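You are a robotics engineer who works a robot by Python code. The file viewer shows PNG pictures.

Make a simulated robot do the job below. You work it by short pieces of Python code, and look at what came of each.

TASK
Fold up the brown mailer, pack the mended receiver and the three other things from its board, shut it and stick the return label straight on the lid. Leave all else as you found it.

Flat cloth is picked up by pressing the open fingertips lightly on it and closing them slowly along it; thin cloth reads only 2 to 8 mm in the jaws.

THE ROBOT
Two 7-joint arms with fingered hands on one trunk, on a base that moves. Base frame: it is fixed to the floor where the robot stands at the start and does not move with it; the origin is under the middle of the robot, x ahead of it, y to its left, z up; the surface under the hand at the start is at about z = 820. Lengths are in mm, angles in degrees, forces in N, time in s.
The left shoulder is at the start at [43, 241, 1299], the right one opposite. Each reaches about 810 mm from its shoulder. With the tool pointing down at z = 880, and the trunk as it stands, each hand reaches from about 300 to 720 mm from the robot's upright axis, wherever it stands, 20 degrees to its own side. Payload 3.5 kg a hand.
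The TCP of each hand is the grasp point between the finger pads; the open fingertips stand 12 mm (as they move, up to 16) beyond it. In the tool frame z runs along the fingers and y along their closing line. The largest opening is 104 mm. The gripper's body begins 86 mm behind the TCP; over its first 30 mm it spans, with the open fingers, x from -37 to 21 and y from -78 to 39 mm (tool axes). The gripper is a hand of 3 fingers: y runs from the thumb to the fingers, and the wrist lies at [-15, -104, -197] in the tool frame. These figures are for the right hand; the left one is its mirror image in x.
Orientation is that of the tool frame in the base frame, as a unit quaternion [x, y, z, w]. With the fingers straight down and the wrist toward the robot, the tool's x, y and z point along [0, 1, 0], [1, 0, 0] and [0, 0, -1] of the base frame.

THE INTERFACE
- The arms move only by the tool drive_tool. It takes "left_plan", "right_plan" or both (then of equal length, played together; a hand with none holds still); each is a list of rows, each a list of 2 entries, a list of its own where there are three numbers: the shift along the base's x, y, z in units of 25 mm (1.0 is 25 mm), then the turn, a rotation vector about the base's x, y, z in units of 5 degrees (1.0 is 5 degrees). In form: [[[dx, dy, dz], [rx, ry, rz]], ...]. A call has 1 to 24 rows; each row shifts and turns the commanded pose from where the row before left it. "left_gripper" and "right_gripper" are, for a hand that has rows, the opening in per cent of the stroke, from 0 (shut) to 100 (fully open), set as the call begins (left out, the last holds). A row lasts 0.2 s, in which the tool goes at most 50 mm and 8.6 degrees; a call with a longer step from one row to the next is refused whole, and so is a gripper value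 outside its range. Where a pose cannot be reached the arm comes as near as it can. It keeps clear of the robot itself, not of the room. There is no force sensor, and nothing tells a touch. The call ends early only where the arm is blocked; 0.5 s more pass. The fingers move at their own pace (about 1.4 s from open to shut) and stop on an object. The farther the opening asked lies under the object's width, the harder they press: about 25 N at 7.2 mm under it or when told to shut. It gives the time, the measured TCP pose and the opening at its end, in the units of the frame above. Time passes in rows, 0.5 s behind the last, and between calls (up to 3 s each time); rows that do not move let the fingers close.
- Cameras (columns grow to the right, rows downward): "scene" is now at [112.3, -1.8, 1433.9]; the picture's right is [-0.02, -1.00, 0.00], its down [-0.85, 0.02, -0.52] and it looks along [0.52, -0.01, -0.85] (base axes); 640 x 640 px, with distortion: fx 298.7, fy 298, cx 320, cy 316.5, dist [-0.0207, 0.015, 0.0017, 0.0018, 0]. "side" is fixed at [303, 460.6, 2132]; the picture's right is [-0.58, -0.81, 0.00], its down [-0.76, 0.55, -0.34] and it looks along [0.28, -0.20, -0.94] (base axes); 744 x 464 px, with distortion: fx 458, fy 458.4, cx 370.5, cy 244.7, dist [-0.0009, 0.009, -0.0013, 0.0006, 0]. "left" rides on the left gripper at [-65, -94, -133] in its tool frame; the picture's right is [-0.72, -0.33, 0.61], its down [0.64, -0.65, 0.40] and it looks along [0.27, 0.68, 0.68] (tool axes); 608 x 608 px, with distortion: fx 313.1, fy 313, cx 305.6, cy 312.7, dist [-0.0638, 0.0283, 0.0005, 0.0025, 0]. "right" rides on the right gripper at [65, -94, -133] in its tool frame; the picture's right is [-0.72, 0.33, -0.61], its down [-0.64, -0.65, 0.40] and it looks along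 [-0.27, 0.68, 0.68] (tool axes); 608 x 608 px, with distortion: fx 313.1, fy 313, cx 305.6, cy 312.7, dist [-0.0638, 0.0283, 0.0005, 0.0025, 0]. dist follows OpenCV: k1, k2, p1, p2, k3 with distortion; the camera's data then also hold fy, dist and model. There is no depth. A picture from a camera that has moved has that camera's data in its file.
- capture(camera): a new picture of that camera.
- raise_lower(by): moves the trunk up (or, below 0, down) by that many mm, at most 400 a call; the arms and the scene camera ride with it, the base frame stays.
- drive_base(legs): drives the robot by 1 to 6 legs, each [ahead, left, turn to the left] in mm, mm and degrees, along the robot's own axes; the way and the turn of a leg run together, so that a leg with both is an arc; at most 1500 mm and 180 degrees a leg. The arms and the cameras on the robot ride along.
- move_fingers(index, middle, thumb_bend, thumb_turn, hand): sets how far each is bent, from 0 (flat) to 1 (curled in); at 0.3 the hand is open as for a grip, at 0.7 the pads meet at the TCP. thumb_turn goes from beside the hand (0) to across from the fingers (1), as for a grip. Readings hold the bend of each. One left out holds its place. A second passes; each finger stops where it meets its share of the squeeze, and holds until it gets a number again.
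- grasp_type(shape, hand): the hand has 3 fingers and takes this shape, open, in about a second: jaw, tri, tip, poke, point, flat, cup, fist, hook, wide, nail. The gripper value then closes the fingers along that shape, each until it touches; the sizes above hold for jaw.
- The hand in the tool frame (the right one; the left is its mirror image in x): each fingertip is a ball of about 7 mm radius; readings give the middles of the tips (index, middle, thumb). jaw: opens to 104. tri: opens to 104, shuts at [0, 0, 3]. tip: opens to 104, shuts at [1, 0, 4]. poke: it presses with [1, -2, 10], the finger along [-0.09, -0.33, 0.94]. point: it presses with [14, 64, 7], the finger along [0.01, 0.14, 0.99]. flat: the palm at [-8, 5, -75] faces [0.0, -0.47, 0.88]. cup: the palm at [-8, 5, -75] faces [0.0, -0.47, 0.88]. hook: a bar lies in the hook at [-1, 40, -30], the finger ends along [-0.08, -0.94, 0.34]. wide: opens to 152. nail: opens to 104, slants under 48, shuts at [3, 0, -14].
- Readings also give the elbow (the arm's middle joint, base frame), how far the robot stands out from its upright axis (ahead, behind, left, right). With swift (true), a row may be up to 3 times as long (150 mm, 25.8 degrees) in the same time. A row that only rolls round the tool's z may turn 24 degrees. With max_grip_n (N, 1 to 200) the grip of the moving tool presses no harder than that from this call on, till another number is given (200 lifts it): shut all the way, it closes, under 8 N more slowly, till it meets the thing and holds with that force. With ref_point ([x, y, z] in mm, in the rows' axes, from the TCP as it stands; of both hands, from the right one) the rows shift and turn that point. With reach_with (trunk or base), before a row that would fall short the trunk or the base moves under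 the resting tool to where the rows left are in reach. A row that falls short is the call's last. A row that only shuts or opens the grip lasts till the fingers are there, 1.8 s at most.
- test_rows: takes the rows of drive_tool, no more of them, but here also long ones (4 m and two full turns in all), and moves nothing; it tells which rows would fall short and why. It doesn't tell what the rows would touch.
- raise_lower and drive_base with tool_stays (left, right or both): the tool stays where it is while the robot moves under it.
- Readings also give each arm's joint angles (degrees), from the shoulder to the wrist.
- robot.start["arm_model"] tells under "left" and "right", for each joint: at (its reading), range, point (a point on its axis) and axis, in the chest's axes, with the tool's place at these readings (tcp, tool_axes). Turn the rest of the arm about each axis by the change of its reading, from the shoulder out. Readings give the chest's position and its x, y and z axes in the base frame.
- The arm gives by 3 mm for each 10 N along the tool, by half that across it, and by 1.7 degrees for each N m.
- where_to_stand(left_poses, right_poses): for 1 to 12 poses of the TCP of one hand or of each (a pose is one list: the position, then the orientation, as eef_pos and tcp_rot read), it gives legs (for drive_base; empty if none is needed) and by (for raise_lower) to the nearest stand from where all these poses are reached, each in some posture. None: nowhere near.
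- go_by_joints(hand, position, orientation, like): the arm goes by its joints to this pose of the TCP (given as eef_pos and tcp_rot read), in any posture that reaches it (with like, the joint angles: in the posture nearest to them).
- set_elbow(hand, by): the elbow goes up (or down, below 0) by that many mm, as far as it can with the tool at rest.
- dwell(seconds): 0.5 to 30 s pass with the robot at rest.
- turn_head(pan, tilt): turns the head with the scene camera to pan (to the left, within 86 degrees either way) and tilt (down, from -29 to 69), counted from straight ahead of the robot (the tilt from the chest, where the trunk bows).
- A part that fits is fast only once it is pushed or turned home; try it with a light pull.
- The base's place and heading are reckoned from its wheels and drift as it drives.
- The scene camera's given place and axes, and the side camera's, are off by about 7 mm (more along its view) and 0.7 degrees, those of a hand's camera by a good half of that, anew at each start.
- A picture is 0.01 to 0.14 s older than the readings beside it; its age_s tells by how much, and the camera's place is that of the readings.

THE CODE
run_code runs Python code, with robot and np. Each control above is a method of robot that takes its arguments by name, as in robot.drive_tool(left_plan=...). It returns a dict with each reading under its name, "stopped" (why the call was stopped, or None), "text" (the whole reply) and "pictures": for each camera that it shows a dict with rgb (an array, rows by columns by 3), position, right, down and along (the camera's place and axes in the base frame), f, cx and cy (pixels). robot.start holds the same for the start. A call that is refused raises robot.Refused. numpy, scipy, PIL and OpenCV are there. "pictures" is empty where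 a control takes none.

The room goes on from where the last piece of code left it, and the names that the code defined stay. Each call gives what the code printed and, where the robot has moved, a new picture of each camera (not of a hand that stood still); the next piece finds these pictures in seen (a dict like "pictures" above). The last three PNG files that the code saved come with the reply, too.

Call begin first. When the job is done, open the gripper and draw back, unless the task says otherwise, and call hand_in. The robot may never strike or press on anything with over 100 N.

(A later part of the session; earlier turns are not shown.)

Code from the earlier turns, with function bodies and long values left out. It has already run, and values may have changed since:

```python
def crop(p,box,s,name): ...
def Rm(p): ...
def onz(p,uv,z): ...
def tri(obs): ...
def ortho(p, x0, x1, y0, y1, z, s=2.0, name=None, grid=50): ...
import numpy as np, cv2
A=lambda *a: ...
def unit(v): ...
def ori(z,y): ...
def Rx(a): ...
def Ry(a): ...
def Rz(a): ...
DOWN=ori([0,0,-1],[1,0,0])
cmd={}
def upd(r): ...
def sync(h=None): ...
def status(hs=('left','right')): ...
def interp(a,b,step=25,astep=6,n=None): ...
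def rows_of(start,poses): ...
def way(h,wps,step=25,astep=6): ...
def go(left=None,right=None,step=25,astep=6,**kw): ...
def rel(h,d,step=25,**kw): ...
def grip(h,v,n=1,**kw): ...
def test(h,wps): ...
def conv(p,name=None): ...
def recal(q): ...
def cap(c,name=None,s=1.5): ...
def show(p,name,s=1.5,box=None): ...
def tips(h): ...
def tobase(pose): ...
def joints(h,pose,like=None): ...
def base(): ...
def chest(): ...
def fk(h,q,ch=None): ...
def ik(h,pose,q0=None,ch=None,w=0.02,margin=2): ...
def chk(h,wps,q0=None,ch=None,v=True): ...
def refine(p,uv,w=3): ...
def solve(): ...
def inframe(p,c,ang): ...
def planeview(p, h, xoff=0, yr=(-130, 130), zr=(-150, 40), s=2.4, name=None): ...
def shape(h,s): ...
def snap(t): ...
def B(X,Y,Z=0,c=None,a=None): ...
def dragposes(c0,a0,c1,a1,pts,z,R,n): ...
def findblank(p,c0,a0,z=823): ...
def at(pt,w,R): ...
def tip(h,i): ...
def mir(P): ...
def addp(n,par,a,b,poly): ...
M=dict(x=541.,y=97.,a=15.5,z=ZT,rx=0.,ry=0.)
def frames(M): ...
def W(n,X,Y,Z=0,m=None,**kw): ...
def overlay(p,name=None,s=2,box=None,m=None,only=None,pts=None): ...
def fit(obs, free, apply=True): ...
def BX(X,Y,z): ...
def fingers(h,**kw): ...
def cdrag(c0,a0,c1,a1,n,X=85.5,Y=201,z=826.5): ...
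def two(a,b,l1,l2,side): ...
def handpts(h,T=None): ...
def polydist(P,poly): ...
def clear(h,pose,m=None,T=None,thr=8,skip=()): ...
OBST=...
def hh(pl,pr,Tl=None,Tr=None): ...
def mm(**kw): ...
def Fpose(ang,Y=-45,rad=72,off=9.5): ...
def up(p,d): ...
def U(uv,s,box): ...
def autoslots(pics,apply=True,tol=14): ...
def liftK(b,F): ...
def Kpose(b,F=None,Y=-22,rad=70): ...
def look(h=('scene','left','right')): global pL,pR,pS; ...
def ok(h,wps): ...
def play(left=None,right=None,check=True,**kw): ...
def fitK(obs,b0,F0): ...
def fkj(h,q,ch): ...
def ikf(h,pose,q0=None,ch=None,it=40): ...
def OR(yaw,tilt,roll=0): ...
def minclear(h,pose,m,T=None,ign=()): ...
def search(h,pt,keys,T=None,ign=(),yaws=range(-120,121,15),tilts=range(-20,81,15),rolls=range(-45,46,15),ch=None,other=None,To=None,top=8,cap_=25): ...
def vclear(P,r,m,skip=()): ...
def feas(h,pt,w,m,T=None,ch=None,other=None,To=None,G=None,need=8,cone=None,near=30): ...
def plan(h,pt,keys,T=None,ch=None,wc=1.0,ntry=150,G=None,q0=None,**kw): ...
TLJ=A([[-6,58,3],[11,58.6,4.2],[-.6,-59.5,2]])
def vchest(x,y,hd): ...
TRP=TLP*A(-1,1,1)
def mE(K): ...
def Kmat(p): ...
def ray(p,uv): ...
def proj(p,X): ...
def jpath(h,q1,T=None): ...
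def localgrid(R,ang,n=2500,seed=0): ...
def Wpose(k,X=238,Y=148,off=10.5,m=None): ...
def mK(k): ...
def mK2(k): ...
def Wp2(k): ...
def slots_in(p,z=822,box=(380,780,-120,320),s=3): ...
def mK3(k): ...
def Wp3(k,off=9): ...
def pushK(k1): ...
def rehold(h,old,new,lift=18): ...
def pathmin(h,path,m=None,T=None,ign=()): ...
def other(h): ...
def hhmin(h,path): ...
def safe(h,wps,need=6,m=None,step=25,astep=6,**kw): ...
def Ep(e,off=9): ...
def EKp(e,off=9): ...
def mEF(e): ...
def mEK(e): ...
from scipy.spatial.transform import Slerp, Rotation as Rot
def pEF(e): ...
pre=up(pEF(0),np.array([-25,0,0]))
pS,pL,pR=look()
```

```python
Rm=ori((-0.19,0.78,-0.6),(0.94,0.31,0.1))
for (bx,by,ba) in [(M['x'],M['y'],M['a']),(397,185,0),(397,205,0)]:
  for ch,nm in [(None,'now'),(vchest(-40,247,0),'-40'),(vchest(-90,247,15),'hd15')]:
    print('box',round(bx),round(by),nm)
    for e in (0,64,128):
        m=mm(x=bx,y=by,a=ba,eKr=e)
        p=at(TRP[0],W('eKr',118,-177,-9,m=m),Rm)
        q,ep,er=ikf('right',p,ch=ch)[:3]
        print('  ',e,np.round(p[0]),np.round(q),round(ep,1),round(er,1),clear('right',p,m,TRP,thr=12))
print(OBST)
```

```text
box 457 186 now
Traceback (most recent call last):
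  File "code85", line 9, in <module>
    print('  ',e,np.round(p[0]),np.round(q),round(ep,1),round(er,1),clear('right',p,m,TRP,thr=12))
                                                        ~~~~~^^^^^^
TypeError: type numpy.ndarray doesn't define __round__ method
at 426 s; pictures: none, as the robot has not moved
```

```python
print(ikf('right',cmd['right']))
for (bx,by,ba) in [(M['x'],M['y'],M['a']),(397,185,0),(397,205,0)]:
  for ch,nm in [(None,'now'),(vchest(-40,247,0),'-40'),(vchest(-90,247,15),'hd15')]:
    print('box',round(bx),round(by),nm)
    for e in (0,64,128):
        m=mm(x=bx,y=by,a=ba,eKr=e)
        p=at(TRP[0],W('eKr',118,-177,-9,m=m),Rm)
        o=ikf('right',p,ch=ch)
        print('  ',e,np.round(p[0]),[np.round(v,0) for v in o],clear('right',p,m,TRP,thr=12))
print(OBST)
```

```text
[ 405.,  -80.,  918.]])] {'eFr:thumbP': 1, 'eFr:thumb': -2, 'eKr:index': 1}
box 457 186 hd15
   0 [505. -11. 843.] [array([ 40.,  63., -55.,  56., 158., -53., -46.]), np.float64(0.0), array([[  21.,   97., 1196.],
       [  38.,   32., 1196.],
       [  80.,  -40., 1161.],
       [ 201., -191., 1071.],
       [ 279., -215., 1026.],
       [ 447., -205.,  939.],
       [ 470., -161.,  916.]])] {'eKr:indexP': 11, 'eKr:index': 0, 'eKr:thumb': 12, 'disp:flange': -19, 'disp:wrist': -16}
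   64 [447.   9. 846.] [array([ 20.,  71., -41.,  79., 161., -41., -47.]), np.float64(0.0), array([[  21.,   97., 1196.],
       [  38.,   32., 1196.],
       [  66.,  -49., 1167.],
       [ 154., -226., 1087.],
       [ 232., -232., 1036.],
       [ 389., -185.,  941.],
       [ 412., -141.,  918.]])] {'eKr:index': 1, 'disp:flange': -3, 'disp:wrist': -14}
   128 [439.  70. 846.] [array([ 26.,  71., -50.,  89., 161., -29., -46.]), np.float64(0.0), array([[  21.,   97., 1196.],
       [  38.,   32., 1196.],
       [  69.,  -48., 1167.],
       [ 163., -221., 1086.],
       [ 239., -208., 1034.],
       [ 382., -124.,  941.],
       [ 405.,  -80.,  918.]])] {'eFr:thumbP': 1, 'eFr:thumb': -2, 'eKr:index': 1}
box 397 185 now
   0 [432. -19. 843.] [array([ 48.,  54., -60.,  65., 145., -50., -38.]), np.float64(0.0), array([[ -22.,   73., 1196.],
       [ -21.,    6., 1196.],
       [  13.,  -66., 1155.],
       [ 119., -221., 1053.],
       [ 201., -237., 1010.],
       [ 374., -213.,  939.],
       [ 397., -169.,  916.]])] {'eKr:index': 1, 'eKr:thumb': 11, 'disp:flange': -22, 'disp:wrist': -16}
   64 [375.   5. 846.] [array([ 39.,  63., -60.,  85., 148., -38., -38.]), np.float64(0.0), array([[ -22.,   73., 1196.],
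       [ -21.,    6., 1196.],
       [   0.,  -74., 1161.],
       [  76., -251., 1068.],
       [ 156., -249., 1020.],
       [ 318., -189.,  941.],
       [ 341., -144.,  918.]])] {'eKr:index': 1, 'disp:flange': 2, 'disp:wrist': 6}
   128 [372.  67. 846.] [array([ 42.,  60., -64.,  93., 141., -28., -30.]), np.float64(0.0), array([[ -22.,   73., 1196.],
       [ -21.,    6., 1196.],
       [   4.,  -72., 1158.],
       [  87., -241., 1058.],
       [ 166., -221., 1012.],
       [ 315., -127.,  941.],
       [ 337.,  -83.,  918.]])] {'eFr:thumbP': 6, 'eFr:thumb': 1, 'eKr:index': 1}
box 397 185 -40
   0 [432. -19. 843.] [array([ 40.,  62., -59.,  79., 149., -43., -40.]), np.float64(0.0), array([[  28.,   73., 1196.],
       [  28.,    6., 1196.],
       [  51.,  -74., 1160.],
       [ 128., -249., 1067.],
       [ 209., -256., 1020.],
       [ 374., -213.,  939.],
       [ 397., -169.,  916.]])] {'eKr:index': 1, 'eKr:thumb': 11, 'disp:flange': -22, 'disp:wrist': -16}
   64 [375.   5. 846.] [array([ 31.,  70., -58.,  96., 154., -33., -45.]), np.float64(0.0), array([[  28.,   73., 1196.],
       [  28.,    6., 1196.],
       [  40.,  -79., 1167.],
       [  92., -269., 1086.],
       [ 169., -261., 1033.],
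       [ 318., -189.,  941.],
       [ 341., -144.,  918.]])] {'eKr:index': 1, 'disp:flange': 2, 'disp:wrist': 6}
   128 [372.  67. 846.] [array([ 35.,  66., -63., 103., 144., -22., -35.]), np.float64(0.0), array([[  28.,   73., 1196.],
       [  28.,    6., 1196.],
       [  45.,  -77., 1163.],
       [ 105., -259., 1072.],
       [ 179., -233., 1021.],
       [ 315., -127.,  941.],
       [ 337.,  -83.,  918.]])] {'eFr:thumbP': 6, 'eFr:thumb': 1, 'eKr:index': 1}
box 397 185 hd15
   0 [432. -19. 843.] [array([ 10.,  72., -31.,  77., 161., -45., -49.]), np.float64(0.0), array([[  21.,   97., 1196.],
       [  38.,   32., 1196.],
       [  61.,  -51., 1167.],
       [ 138., -233., 1088.],
       [ 215., -245., 1036.],
       [ 374., -213.,  939.],
       [ 397., -169.,  916.]])] {'eKr:index': 1, 'eKr:thumb': 11, 'disp:flange': -22, 'disp:wrist': -16}
   64 [375.   5. 846.] [array([-20.,  73.,  -7.,  94., 161., -36., -51.]), np.float64(0.0), array([[  21.,   97., 1196.],
       [  38.,   32., 1196.],
       [  48.,  -55., 1172.],
       [  95., -250., 1100.],
       [ 170., -248., 1043.],
       [ 318., -189.,  941.],
       [ 341., -144.,  918.]])] {'eKr:index': 1, 'disp:flange': 2, 'disp:wrist': 6}
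   128 [372.  67. 846.] [array([ -8.,  73., -22., 103., 161., -24., -50.]), np.float64(0.0), array([[  21.,   97., 1196.],
       [  38.,   32., 1196.],
       [  54.,  -53., 1171.],
       [ 112., -244., 1096.],
       [ 184., -223., 1038.],
       [ 315., -127.,  941.],
       [ 337.,  -83.,  918.]])] {'eFr:thumbP': 6, 'eFr:thumb': 1, 'eKr:index': 1}
box 397 205 now
   0 [432.   1. 843.] [array([ 48.,  53., -60.,  68., 144., -46., -36.]), np.float64(0.0), array([[ -22.,   73., 1196.],
       [ -21.,    6., 1196.],
       [  14.,  -66., 1154.],
       [ 119., -220., 1051.],
       [ 202., -229., 1008.],
       [ 374., -193.,  939.],
       [ 397., -148.,  916.]])] {'eKr:index': 1, 'eKr:thumb': 11, 'disp:flange': -11, 'disp:wrist': -16}
   64 [375.  25. 846.] [array([ 40.,  62., -61.,  88., 146., -35., -36.]), np.float64(0.0), array([[ -22.,   73., 1196.],
       [ -21.,    6., 1196.],
       [   2.,  -74., 1160.],
       [  79., -248., 1065.],
       [ 160., -240., 1018.],
       [ 318., -169.,  941.],
       [ 341., -124.,  918.]])] {'eKr:index': 1, 'disp:wrist': 7}
   128 [372.  87. 846.] [array([ 43.,  58., -66.,  94., 138., -25., -27.]), np.float64(0.0), array([[ -22.,   73., 1196.],
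       [ -21.,    6., 1196.],
       [   6.,  -71., 1157.],
       [  94., -236., 1055.],
       [ 172., -211., 1010.],
       [ 314., -107.,  941.],
       [ 337.,  -63.,  918.]])] {'eFr:thumbP': 6, 'eFr:thumb': 1, 'eKr:index': 1}
box 397 205 -40
   0 [432.   1. 843.] [array([ 40.,  61., -60.,  82., 148., -40., -38.]), np.float64(0.0), array([[  28.,   73., 1196.],
       [  28.,    6., 1196.],
       [  51.,  -73., 1159.],
       [ 130., -247., 1064.],
       [ 211., -248., 1017.],
       [ 374., -193.,  939.],
       [ 397., -148.,  916.]])] {'eKr:index': 1, 'eKr:thumb': 11, 'disp:flange': -11, 'disp:wrist': -16}
   64 [375.  25. 846.] [array([ 32.,  69., -59.,  98., 151., -30., -42.]), np.float64(0.0), array([[  28.,   73., 1196.],
       [  28.,    6., 1196.],
       [  41.,  -78., 1166.],
       [  96., -266., 1082.],
       [ 172., -252., 1029.],
       [ 318., -169.,  941.],
       [ 341., -124.,  918.]])] {'eKr:index': 1, 'disp:wrist': 7}
   128 [372.  87. 846.] [array([ 37.,  65., -65., 105., 140., -19., -31.]), np.float64(0.0), array([[  28.,   73., 1196.],
       [  28.,    6., 1196.],
       [  47.,  -75., 1162.],
       [ 113., -255., 1067.],
       [ 185., -223., 1017.],
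       [ 314., -107.,  941.],
       [ 337.,  -63.,  918.]])] {'eFr:thumbP': 6, 'eFr:thumb': 1, 'eKr:index': 1}
box 397 205 hd15
   0 [432.   1. 843.] [array([ 11.,  72., -33.,  81., 161., -41., -48.]), np.float64(0.0), array([[  21.,   97., 1196.],
       [  38.,   32., 1196.],
       [  62.,  -50., 1167.],
       [ 141., -232., 1088.],
       [ 218., -238., 1036.],
       [ 374., -193.,  939.],
       [ 397., -149.,  916.]])] {'eKr:index': 1, 'eKr:thumb': 11, 'disp:flange': -11, 'disp:wrist': -16}
   64 [375.  25. 846.] [array([-16.,  73., -11.,  97., 161., -32., -51.]), np.float64(0.0), array([[  21.,   97., 1196.],
       [  38.,   32., 1196.],
       [  50.,  -54., 1171.],
       [ 100., -248., 1099.],
       [ 174., -241., 1042.],
       [ 318., -169.,  942.],
       [ 341., -124.,  919.]])] {'eKr:index': 1, 'disp:wrist': 7}
   128 [372.  87. 846.] [array([ -1.,  73., -29., 105., 161., -20., -50.]), np.float64(0.0), array([[  21.,   97., 1196.],
       [  38.,   32., 1196.],
       [  57.,  -53., 1170.],
       [ 121., -241., 1093.],
       [ 190., -214., 1036.],
       [ 315., -107.,  941.],
       [ 338.,  -63.,  918.]])] {'eFr:thumbP': 6, 'eFr:thumb': 1, 'eKr:index': 1}
{'table': ((346, -360, 790), (945, 1150, 820)), 'disp': ((362, -295, 820), (508, -176, 903)), 'board': ((400, 550, 820), (712, 835, 828)), 'recv': ((530, 635, 820), (700, 750, 862)), 'wall': ((-500, -500, 0), (1000, -372, 2000))}
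at 426 s; pictures: none, as the robot has not moved
```

```python
import time
t0=time.time()
for (bx,by,ba) in [(397,195,0),(397,215,8)]:
  for ch,nm in [(None,'now'),(vchest(-40,247,0),'-40')]:
    keys=[]
    for e in (0,40,85,128):
        m=mm(x=bx,y=by,a=ba,eKr=e)
        keys.append((W('eKr',125,-180,-9,m=m),m))
    try:
        Rs=plan('right',TRP[0],keys,T=TRP,ch=ch,G=localgrid(Rm,50,1500),need=8)
    except Exception as ex:
        print('ex',ex); Rs=None
    print(bx,by,ba,nm,Rs is not None,round(time.time()-t0))
    if Rs:
        for R_ in Rs: print('   ',np.round(R_.apply([0,0,1]),2), np.round(R_.apply([0,1,0]),2))
```

```text
41 41 | 468 150 | 821 150 | 103 103 | 
z [-0.42  0.53 -0.74] y [ 0.79  0.61 -0.01] cl 17 [65, 44, -66, 47, 129, -72, -39]
z [-0.42  0.53 -0.74] y [ 0.79  0.61 -0.01] cl 24 [59, 54, -66, 66, 130, -64, -34]
z [-0.5   0.53 -0.69] y [0.73 0.69 0.  ] cl 28 [58, 52, -66, 69, 131, -66, -35]
z [-0.5   0.53 -0.69] y [0.73 0.69 0.  ] cl 10 [59, 48, -68, 72, 129, -61, -30]
397 195 0 now True 2
    [-0.42  0.53 -0.74] [ 0.79  0.61 -0.01]
    [-0.42  0.53 -0.74] [ 0.79  0.61 -0.01]
    [-0.5   0.53 -0.69] [0.73 0.69 0.  ]
    [-0.5   0.53 -0.69] [0.73 0.69 0.  ]
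74 74 | 502 150 | 836 150 | 103 103 | 
z [-0.42  0.53 -0.74] y [ 0.79  0.61 -0.01] cl 17 [58, 55, -66, 67, 130, -64, -35]
z [-0.42  0.53 -0.74] y [ 0.79  0.61 -0.01] cl 24 [54, 63, -66, 82, 131, -58, -32]
z [-0.5   0.53 -0.69] y [0.73 0.69 0.  ] cl 28 [53, 61, -66, 84, 133, -60, -33]
z [-0.5   0.53 -0.69] y [0.73 0.69 0.  ] cl 10 [54, 57, -68, 87, 129, -55, -27]
397 195 0 -40 True 4
    [-0.42  0.53 -0.74] [ 0.79  0.61 -0.01]
    [-0.42  0.53 -0.74] [ 0.79  0.61 -0.01]
    [-0.5   0.53 -0.69] [0.73 0.69 0.  ]
    [-0.5   0.53 -0.69] [0.73 0.69 0.  ]
23 23 | 363 150 | 761 150 | 93 93 | 
z [-0.42  0.53 -0.74] y [ 0.79  0.61 -0.01] cl 15 [68, 37, -66, 40, 127, -72, -38]
z [-0.5   0.53 -0.69] y [0.73 0.69 0.  ] cl 25 [65, 40, -66, 45, 130, -77, -41]
z [-0.63  0.49 -0.6 ] y [ 0.65  0.76 -0.06] cl 27 [65, 37, -68, 46, 131, -82, -36]
z [-0.65  0.58 -0.49] y [ 0.68  0.73 -0.04] cl 13 [62, 34, -68, 47, 136, -78, -33]
397 215 8 now True 6
    [-0.42  0.53 -0.74] [ 0.79  0.61 -0.01]
    [-0.5   0.53 -0.69] [0.73 0.69 0.  ]
    [-0.63  0.49 -0.6 ] [ 0.65  0.76 -0.06]
    [-0.65  0.58 -0.49] [ 0.68  0.73 -0.04]
57 57 | 417 150 | 780 150 | 103 103 | 
z [-0.5   0.53 -0.69] y [0.73 0.69 0.  ] cl 18 [64, 42, -66, 48, 130, -75, -40]
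z [-0.48  0.48 -0.73] y [0.7  0.71 0.01] cl 25 [60, 52, -67, 68, 129, -68, -37]
z [-0.48  0.48 -0.73] y [0.7  0.71 0.01] cl 28 [57, 56, -68, 82, 127, -59, -31]
z [-0.46  0.44 -0.77] y [0.64 0.76 0.06] cl 12 [58, 52, -69, 84, 123, -56, -31]
397 215 8 -40 True 8
    [-0.5   0.53 -0.69] [0.73 0.69 0.  ]
    [-0.48  0.48 -0.73] [0.7  0.71 0.01]
    [-0.48  0.48 -0.73] [0.7  0.71 0.01]
    [-0.46  0.44 -0.77] [0.64 0.76 0.06]
at 426 s; pictures: none, as the robot has not moved
```

```python
print(TLJ)
def pullpose(m,X=-69.5,tilt=14):
    Rb=Rz(m['a'])
    R_=Rb*Ry(tilt)*Rz(-87)*DOWN
    w=np.array([m['x'],m['y'],0])+Rb.apply([X,-30,0]); w[2]=838
    return at(TLJ[0],w,R_)
m0=mm(F=91); m1=mm(F=91,x=397,y=190,a=0)
for m in (m0,m1):
    p=pullpose(m); print(np.round(p[0]),np.round(p[1].apply([0,0,1]),2),[np.round(p[0]+p[1].apply(t)) for t in TLJ],clear('left',p,m,TLJ,thr=12))
_=chk('left',[up(cmd['left'],10),pullpose(m0,-55),pullpose(m0),pullpose(m1)])
print(ok('left',[up(cmd['left'],10),pullpose(m0,-55),pullpose(m0),pullpose(m1)]))
print(clear('right',cmd['right'],m1,TRP,thr=30))
```

```text
[[ -6.   58.    3. ]
 [ 11.   58.6   4.2]
 [ -0.6 -59.5   2. ]]
[390. 209. 840.] [-0.24 -0.02 -0.97] [array([390., 150., 838.]), array([406., 152., 833.]), array([381., 268., 839.])] {'base:index': 8, 'base:middle': 3, 'base:thumb': 9, 'F:indexP': 6, 'F:index': 0, 'F:thumbB': 7, 'F:thumbP': 4, 'F:thumb': 0, 'table:index': 11, 'table:middle': 6}
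[331. 218. 840.] [-0.24 -0.   -0.97] [array([328., 160., 838.]), array([344., 160., 833.]), array([327., 278., 839.])] {'base:index': 8, 'base:middle': 3, 'base:thumb': 9, 'F:indexP': 6, 'F:index': 0, 'F:thumbB': 7, 'F:thumbP': 4, 'F:thumb': 0, 'table:middle': 6}
left [464. 211. 839.] ep 0 er 0 [89, 7, -110, 56, -53, 38, 128] elb [ 274.  498. 1140.] wr [ 463.  320. 1034.]
left [404. 210. 840.] ep 0 er 0 [88, 8, -110, 60, -48, 47, 132] elb [ 273.  505. 1136.] wr [ 453.  319. 1029.]
left [390. 209. 840.] ep 0 er 0 [90, 10, -112, 65, -48, 43, 134] elb [ 274.  514. 1143.] wr [ 439.  318. 1029.]
left [331. 218. 840.] ep 0 er 0 [93, 15, -116, 83, -52, 36, 140] elb [ 273.  542. 1160.] wr [ 388.  323. 1029.]
True
{}
at 428 s; pictures: scene, side
```

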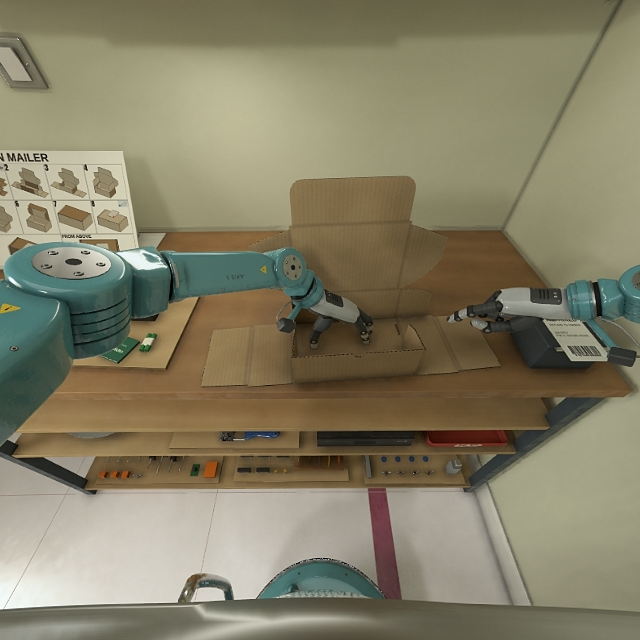

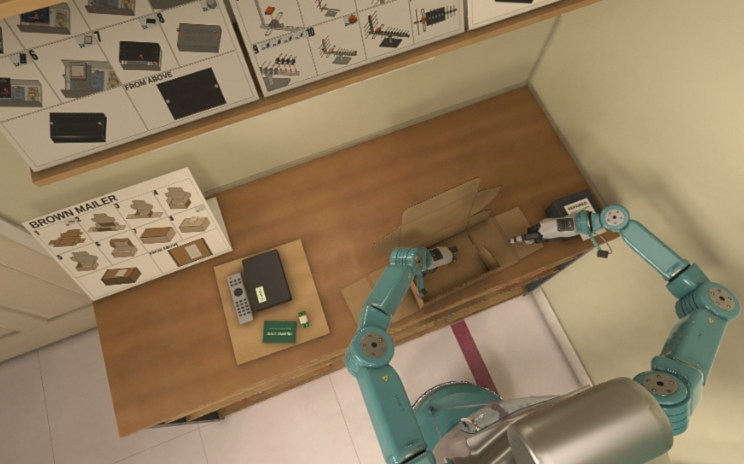

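```python
M['F']=91
r=go(left=[up(cmd['left'],12),up(pullpose(m0,-55),3)],step=20)
r=go(left=[up(pullpose(m0),2),up(pullpose(m1),2)],step=8,astep=1)
r=go(left=up(pullpose(m1,-50),3),step=10)
M.update(x=397,y=190,a=0)
pS,pL,pR=look(); print(autoslots([pL,pR,pS])); overlay(pS,'s.png',3,(180,200,560,450)); overlay(pR,'r.png',1.5); print(M)
```

```text
left p [404.8 209.4 844.4] z [-0.24 -0.02 -0.97] y [ 0.12 -0.99 -0.01] err [ 0.7 -0.5  1.2] [ 0.1 -0.  -0.1] w 96.5 jaw q [89, 8, -110, 60, -47, 47, 132] elb [ 274.  506. 1141.]
left p [332.3 217.9 843.8] z [-0.24 -0.   -0.97] y [ 0.05 -1.   -0.01] err [ 1.2 -0.3  1.6] [0.  0.1 0.1] w 101.0 jaw q [93, 15, -116, 83, -53, 36, 140] elb [ 273.  540. 1161.]
left p [349.7 218.  843.5] z [-0.24  0.   -0.97] y [ 0.05 -1.   -0.01] err [-0.9 -0.2  0.3] [0.1 0.1 0. ] w 102.3 jaw q [92, 14, -114, 78, -51, 40, 137] elb [ 275.  536. 1154.]
Traceback (most recent call last):
  File "code89", line 6, in <module>
    pS,pL,pR=look(); print(autoslots([pL,pR,pS])); overlay(pS,'s.png',3,(180,200,560,450)); overlay(pR,'r.png',1.5); print(M)
                           ~~~~~~~~~^^^^^^^^^^^^
  File "code41", line 5, in autoslots
    for c,l,v in slots_in(p,823,(M['x']-130,M['x']+130,M['y']-180,M['y']+180)):
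                 ~~~~~~~~^^^^^^^^^^^^^^^^^^^^^^^^^^^^^^^^^^^^^^^^^^^^^^^^^^^^^
  File "code67", line 3, in slots_in
    im=ortho(p,*box,z,s,None,0).astype(np.float32); g=im.mean(2)
       ~~~~~^^^^^^^^^^^^^^^^^^^
  File "code2", line 33, in ortho
    c=(X-np.array(p['position']))@Rm(p).T
                                  ~~^^^
TypeError: 'scipy.spatial.transform._rotation.Rotation' object is not callable
at 434 s; pictures: scene, left, side
```

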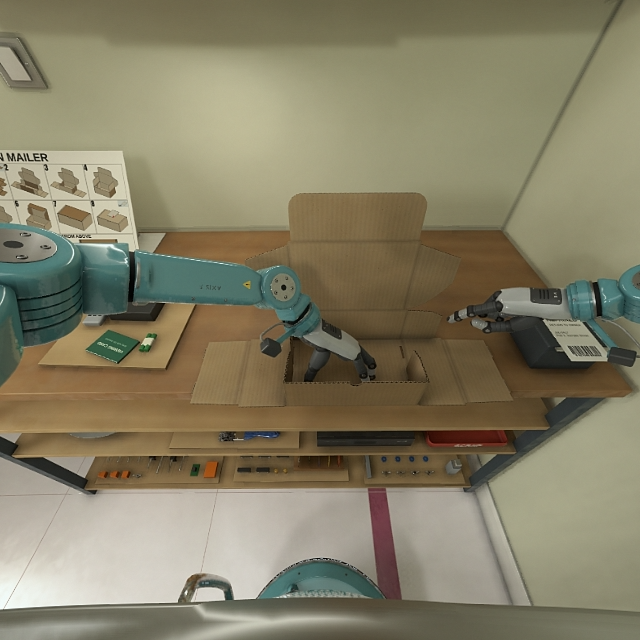

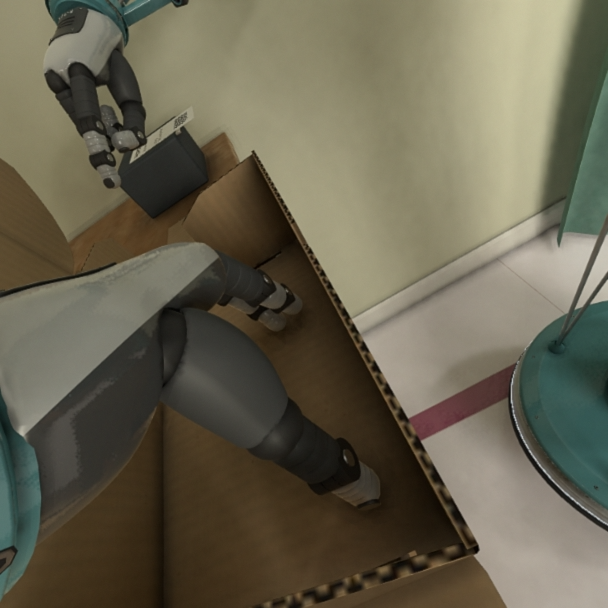

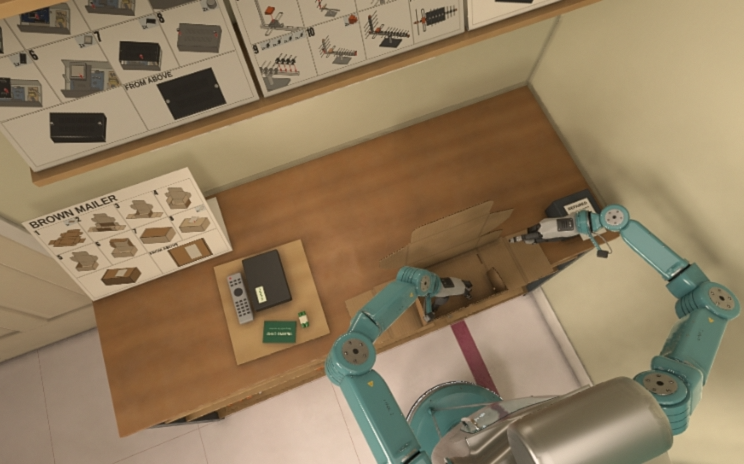

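```python
RmK=Rm
def Rm(p): return np.array([p['right'],p['down'],p['along']],float)
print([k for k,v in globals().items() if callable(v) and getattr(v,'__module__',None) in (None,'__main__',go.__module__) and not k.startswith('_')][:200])
print(autoslots([pL,pR,pS])); overlay(pS,'s.png',3,(180,180,560,450)); overlay(pR,'r.png',1.5); print(M)
```

```text
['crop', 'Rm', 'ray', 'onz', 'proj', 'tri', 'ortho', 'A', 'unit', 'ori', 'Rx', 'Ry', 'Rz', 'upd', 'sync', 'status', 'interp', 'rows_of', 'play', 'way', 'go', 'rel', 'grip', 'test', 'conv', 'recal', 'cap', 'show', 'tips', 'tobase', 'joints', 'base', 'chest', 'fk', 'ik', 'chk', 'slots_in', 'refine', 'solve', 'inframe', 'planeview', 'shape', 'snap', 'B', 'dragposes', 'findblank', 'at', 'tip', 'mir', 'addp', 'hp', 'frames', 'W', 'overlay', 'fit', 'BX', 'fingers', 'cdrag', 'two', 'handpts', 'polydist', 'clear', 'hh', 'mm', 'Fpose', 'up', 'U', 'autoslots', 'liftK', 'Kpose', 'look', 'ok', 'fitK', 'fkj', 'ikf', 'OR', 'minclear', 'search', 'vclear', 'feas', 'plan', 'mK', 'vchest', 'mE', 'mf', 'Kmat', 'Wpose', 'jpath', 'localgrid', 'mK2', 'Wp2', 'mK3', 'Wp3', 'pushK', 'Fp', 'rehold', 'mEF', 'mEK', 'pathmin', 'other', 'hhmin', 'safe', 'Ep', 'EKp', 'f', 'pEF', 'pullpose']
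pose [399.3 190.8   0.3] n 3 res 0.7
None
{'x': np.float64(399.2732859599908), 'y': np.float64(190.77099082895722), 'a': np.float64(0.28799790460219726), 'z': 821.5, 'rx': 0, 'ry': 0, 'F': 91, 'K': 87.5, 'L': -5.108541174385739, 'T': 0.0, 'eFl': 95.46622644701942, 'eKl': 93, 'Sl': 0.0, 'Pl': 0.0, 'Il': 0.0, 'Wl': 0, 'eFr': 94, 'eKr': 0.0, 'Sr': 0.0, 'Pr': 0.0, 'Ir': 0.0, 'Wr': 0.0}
at 434 s; pictures: s.png, r.png
```

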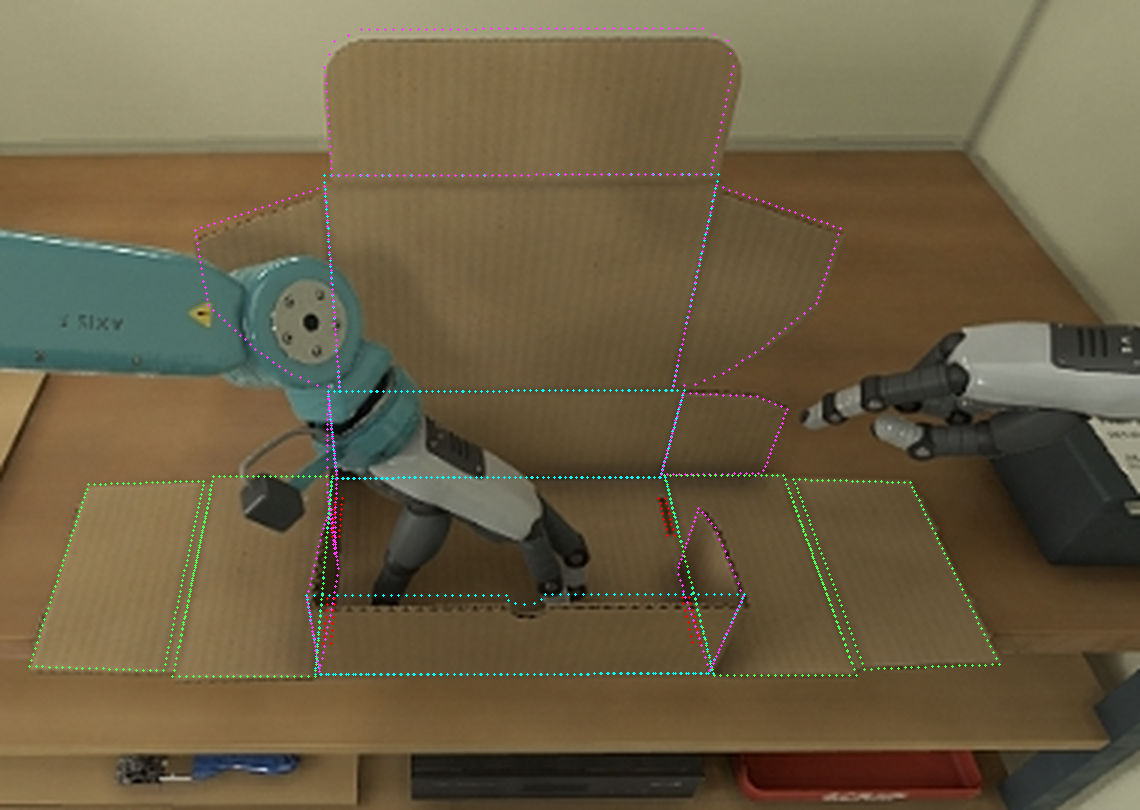

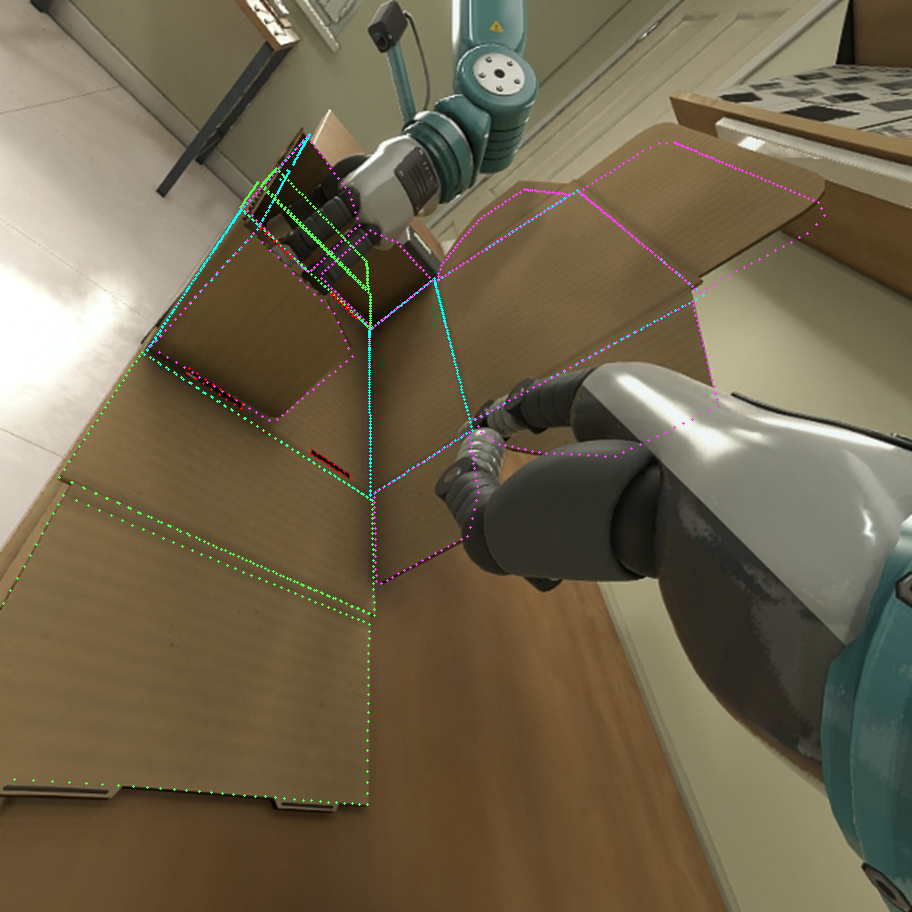

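```python
M['F']=88; M['T']=12
hL=(BX(8,28,829),Rz(M['a']-86)*Ry(-1)*DOWN)
print(clear('left',hL,M,TLJ,thr=15))
r=go(left=[up(hL,14),hL],step=15)
es=(0,40,85,128)
keys=[(W('eKr',125,-180,-9,m=mm(eKr=e)),mm(eKr=e)) for e in es]
RsK=plan('right',TRP[0],keys,T=TRP,G=localgrid(RmK,50,2500),need=8,other=cmd['left'],To=TLJ)
slK=Slerp(es,Rot.concatenate(RsK))
def pEK(e,Z=-9,Y=-180): return at(TRP[0],W('eKr',125,Y,Z,m=mm(eKr=e)),slK(np.clip(e,0,128)))
for e in (0,20,40,60,80,100,115,128):
    print(e,np.round(pEK(e)[0]), clear('right',pEK(e),mm(eKr=e),TRP,thr=14), hh(cmd['left'],pEK(e),TLJ,TRP))
pre=pEK(0,-16); pre2=up(pre,np.array([0,-45,25]))
for p in (pre,pre2): print(clear('right',p,M,TRP,thr=20))
print(pathmin('right',way('right',[pre2,pre])))
_=chk('right',[pre2,pre,pEK(0),pEK(40),pEK(80),pEK(128)])
```

```text
{'base:index': -3, 'base:middle': -4, 'base:thumb': -4, 'table:index': 0, 'table:middle': -1, 'table:thumb': -1}
left p [406.9 217.2 833.3] z [ 0.01 -0.03 -1.  ] y [ 0.07 -1.    0.03] err [-0.2 -1.6  4.3] [-0.4 -0.4 -0. ] w 100.9 jaw q [92, 13, -116, 75, -58, 30, 134] elb [ 273.  531. 1156.]
40 40 | 747 150 | 1342 150 | 148 148 | 
z [-0.44  0.52 -0.73] y [ 0.78  0.62 -0.03] cl 17 [67, 41, -66, 41, 128, -76, -40]
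z [-0.44  0.52 -0.73] y [ 0.78  0.62 -0.03] cl 25 [61, 52, -66, 63, 129, -67, -34]
z [-0.45  0.54 -0.71] y [ 0.78  0.63 -0.02] cl 28 [57, 55, -67, 75, 129, -60, -29]
z [-0.45  0.61 -0.66] y [0.74 0.67 0.12] cl 14 [55, 48, -65, 68, 135, -61, -39]
0 [447. -35. 860.] {'eKr:index': 1, 'eKr:thumb': 9} (150, 'middleP', 'index')
20 [426. -35. 861.] {'eKr:index': 1, 'eKr:thumb': 13} (142, 'middleP', 'index')
40 [406. -27. 862.] {'eKr:index': 1} (130, 'middleP', 'index')
60 [391. -13. 862.] {'eKr:index': 1} (114, 'middleP', 'index')
80 [380.   6. 862.] {'eKr:index': 1} (95, 'middleP', 'index')
100 [379.  26. 859.] {'eKr:index': 1} (74, 'middleP', 'index')
115 [382.  42. 856.] {'eKr:index': 1} (58, 'middleP', 'index')
128 [389.  54. 853.] {'eKr:index': 1} (45, 'middleP', 'index')
{'eKr:index': 8, 'eKr:thumb': 9}
{}
(7, 'eKr:index')
right [454. -80. 885.] ep 0 er 0 [72, 37, -63, 23, 124, -87, -47] elb [ 216. -154. 1098.] wr [ 465. -256. 1022.]
right [454. -35. 860.] ep 0 er 0 [67, 38, -63, 36, 125, -78, -42] elb [ 202. -160. 1078.] wr [ 465. -211.  997.]
right [447. -35. 860.] ep 0 er 0 [65, 41, -63, 41, 125, -76, -40] elb [ 193. -171. 1077.] wr [ 458. -211.  998.]
right [406. -27. 862.] ep 0 er 0 [59, 52, -63, 63, 127, -68, -33] elb [ 148. -214. 1077.] wr [ 417. -203.  999.]
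right [380.   6. 862.] ep 0 er 0 [55, 55, -63, 75, 127, -62, -29] elb [ 131. -225. 1074.] wr [ 394. -175.  994.]
right [389.  54. 853.] ep 0 er 0 [52, 47, -60, 68, 132, -63, -38] elb [ 148. -196. 1046.] wr [ 408. -142.  959.]
at 436 s; pictures: scene, left, side
```

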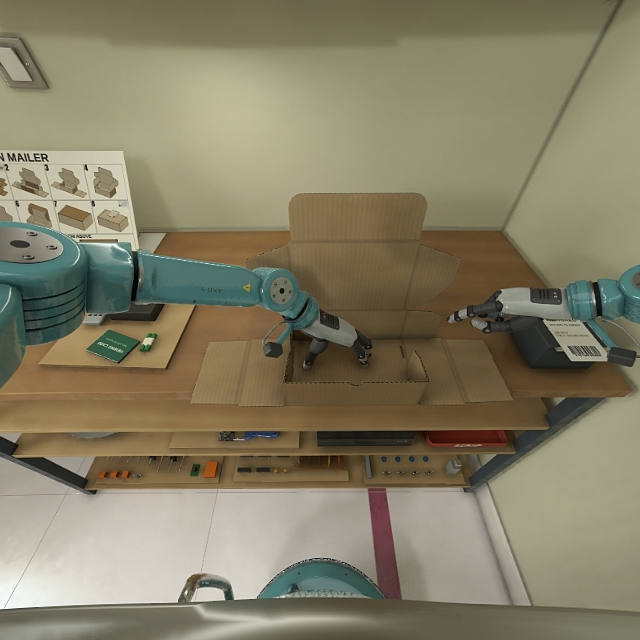

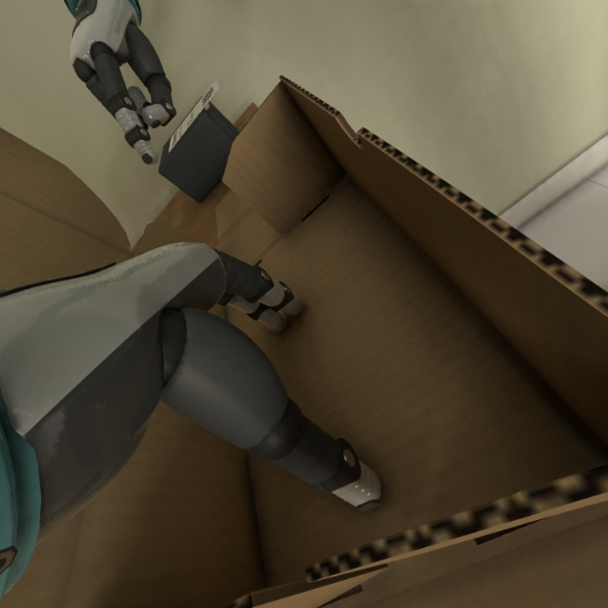

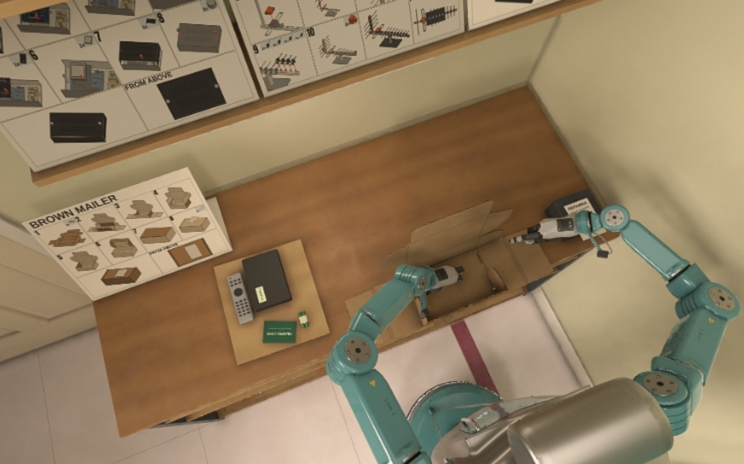

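```python
pre2=up(pre,np.array([-2,-28,6])); pre3=up(pre2,np.array([-25,-10,20]))
print(pathmin('right',way('right',[pre3,pre2,pre])), ok('right',[pre3,pre2,pre,pEK(0),pEK(40),pEK(80),pEK(128)]))
r=safe('right',[pre3,pre2,pre],need=5,step=15)
pS,pL,pR=look(); overlay(pS,'s.png',4,(380,260,560,420))
```

```text
(7, 'eKr:index') True
right p [454.4 -36.7 857.9] z [-0.43  0.52 -0.73] y [ 0.79  0.62 -0.03] err [-0.  -1.5 -1.8] [ 0.2 -0.  -0.1] w 96.0 point q [67, 38, -64, 34, 126, -78, -43] elb [ 205. -155. 1079.]
at 439 s; pictures: scene, right, left, side, s.png
```

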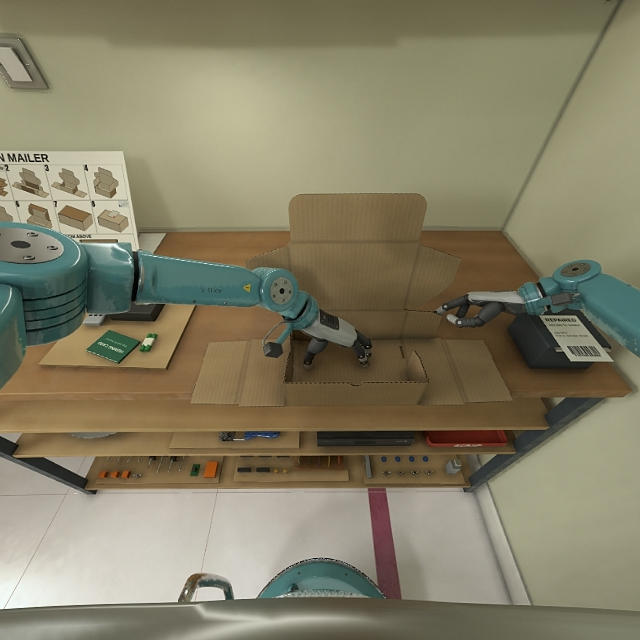

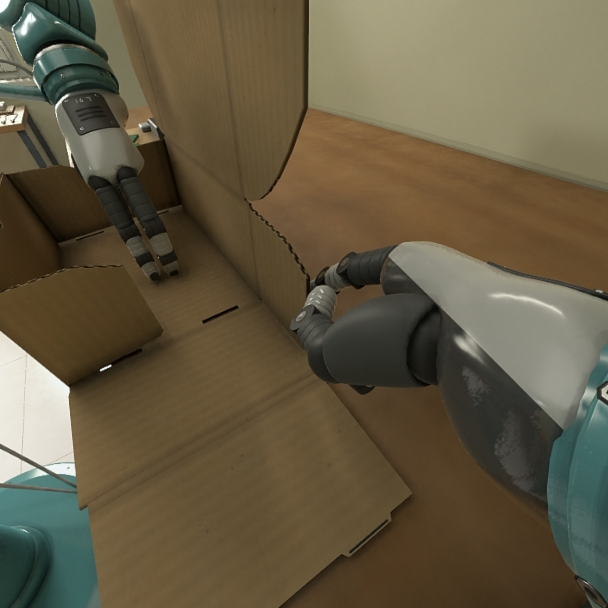

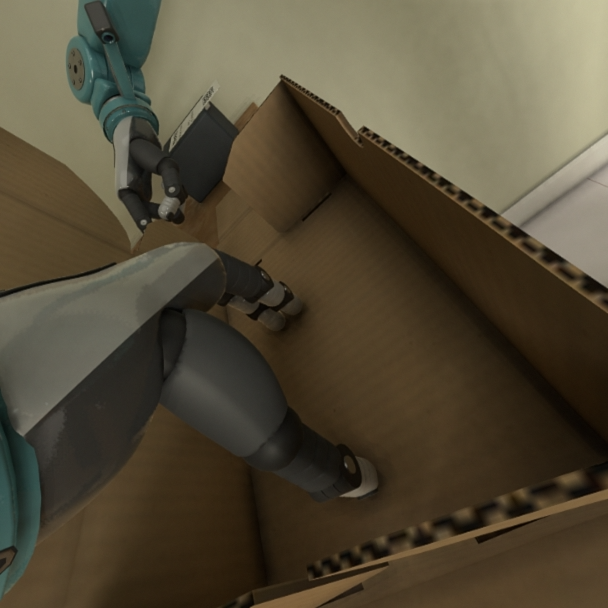

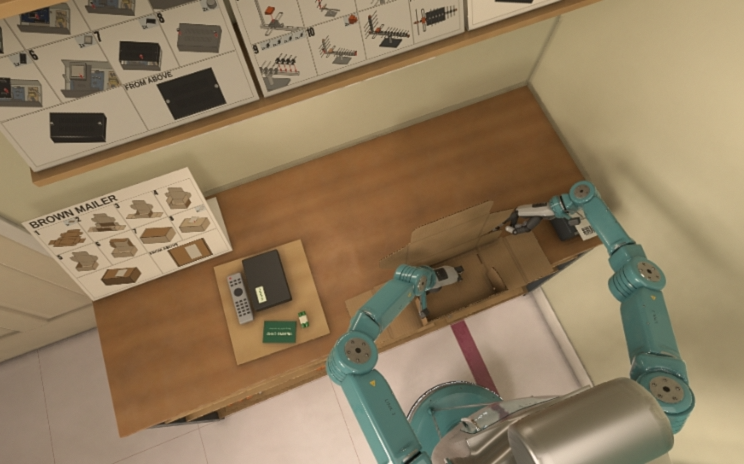

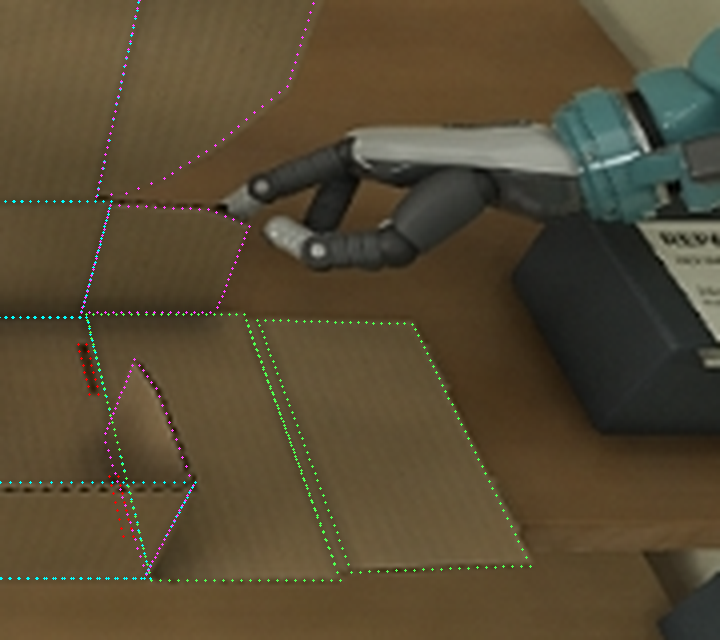

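```python
r=play(right=[pEK(0)]+[pEK(e) for e in range(8,129,8)]+[pEK(128)]*3)
pS,pL,pR=look(); overlay(pS,'s0.png',4,(330,260,530,420),m=mm(eKr=128))
r=play(right=[pEK(e) for e in range(120,63,-8)])
r=go(right=up(pEK(64),np.array([-10,-30,60])))
M['eKr']=94
pS,pL,pR=look(); overlay(pS,'s.png',3,(180,180,560,450)); overlay(pR,'r.png',1.5)
```

```text
right p [389.8  52.9 852.3] z [-0.45  0.6  -0.66] y [0.73 0.67 0.12] err [ 0.9 -1.4 -0.6] [-0.1 -0.1  0.1] w 96.0 point q [54, 47, -62, 68, 133, -62, -39] elb [ 150. -194. 1048.]
right p [387.8 -11.5 861.9] z [-0.45  0.53 -0.72] y [ 0.78  0.62 -0.03] err [-0.3 -1.8 -0.3] [-0.   0.1  0. ] w 0.0 point q [58, 55, -66, 71, 129, -63, -31] elb [ 136. -227. 1081.]
right p [377.9 -38.7 921.9] z [-0.45  0.53 -0.72] y [ 0.78  0.62 -0.03] err [-0.2  1.  -0.3] [-0.   0.1  0. ] w 0.0 point q [61, 62, -63, 77, 130, -68, -26] elb [ 119. -249. 1110.]
at 449 s; pictures: scene, right, side, s0.png, s.png, r.png
```

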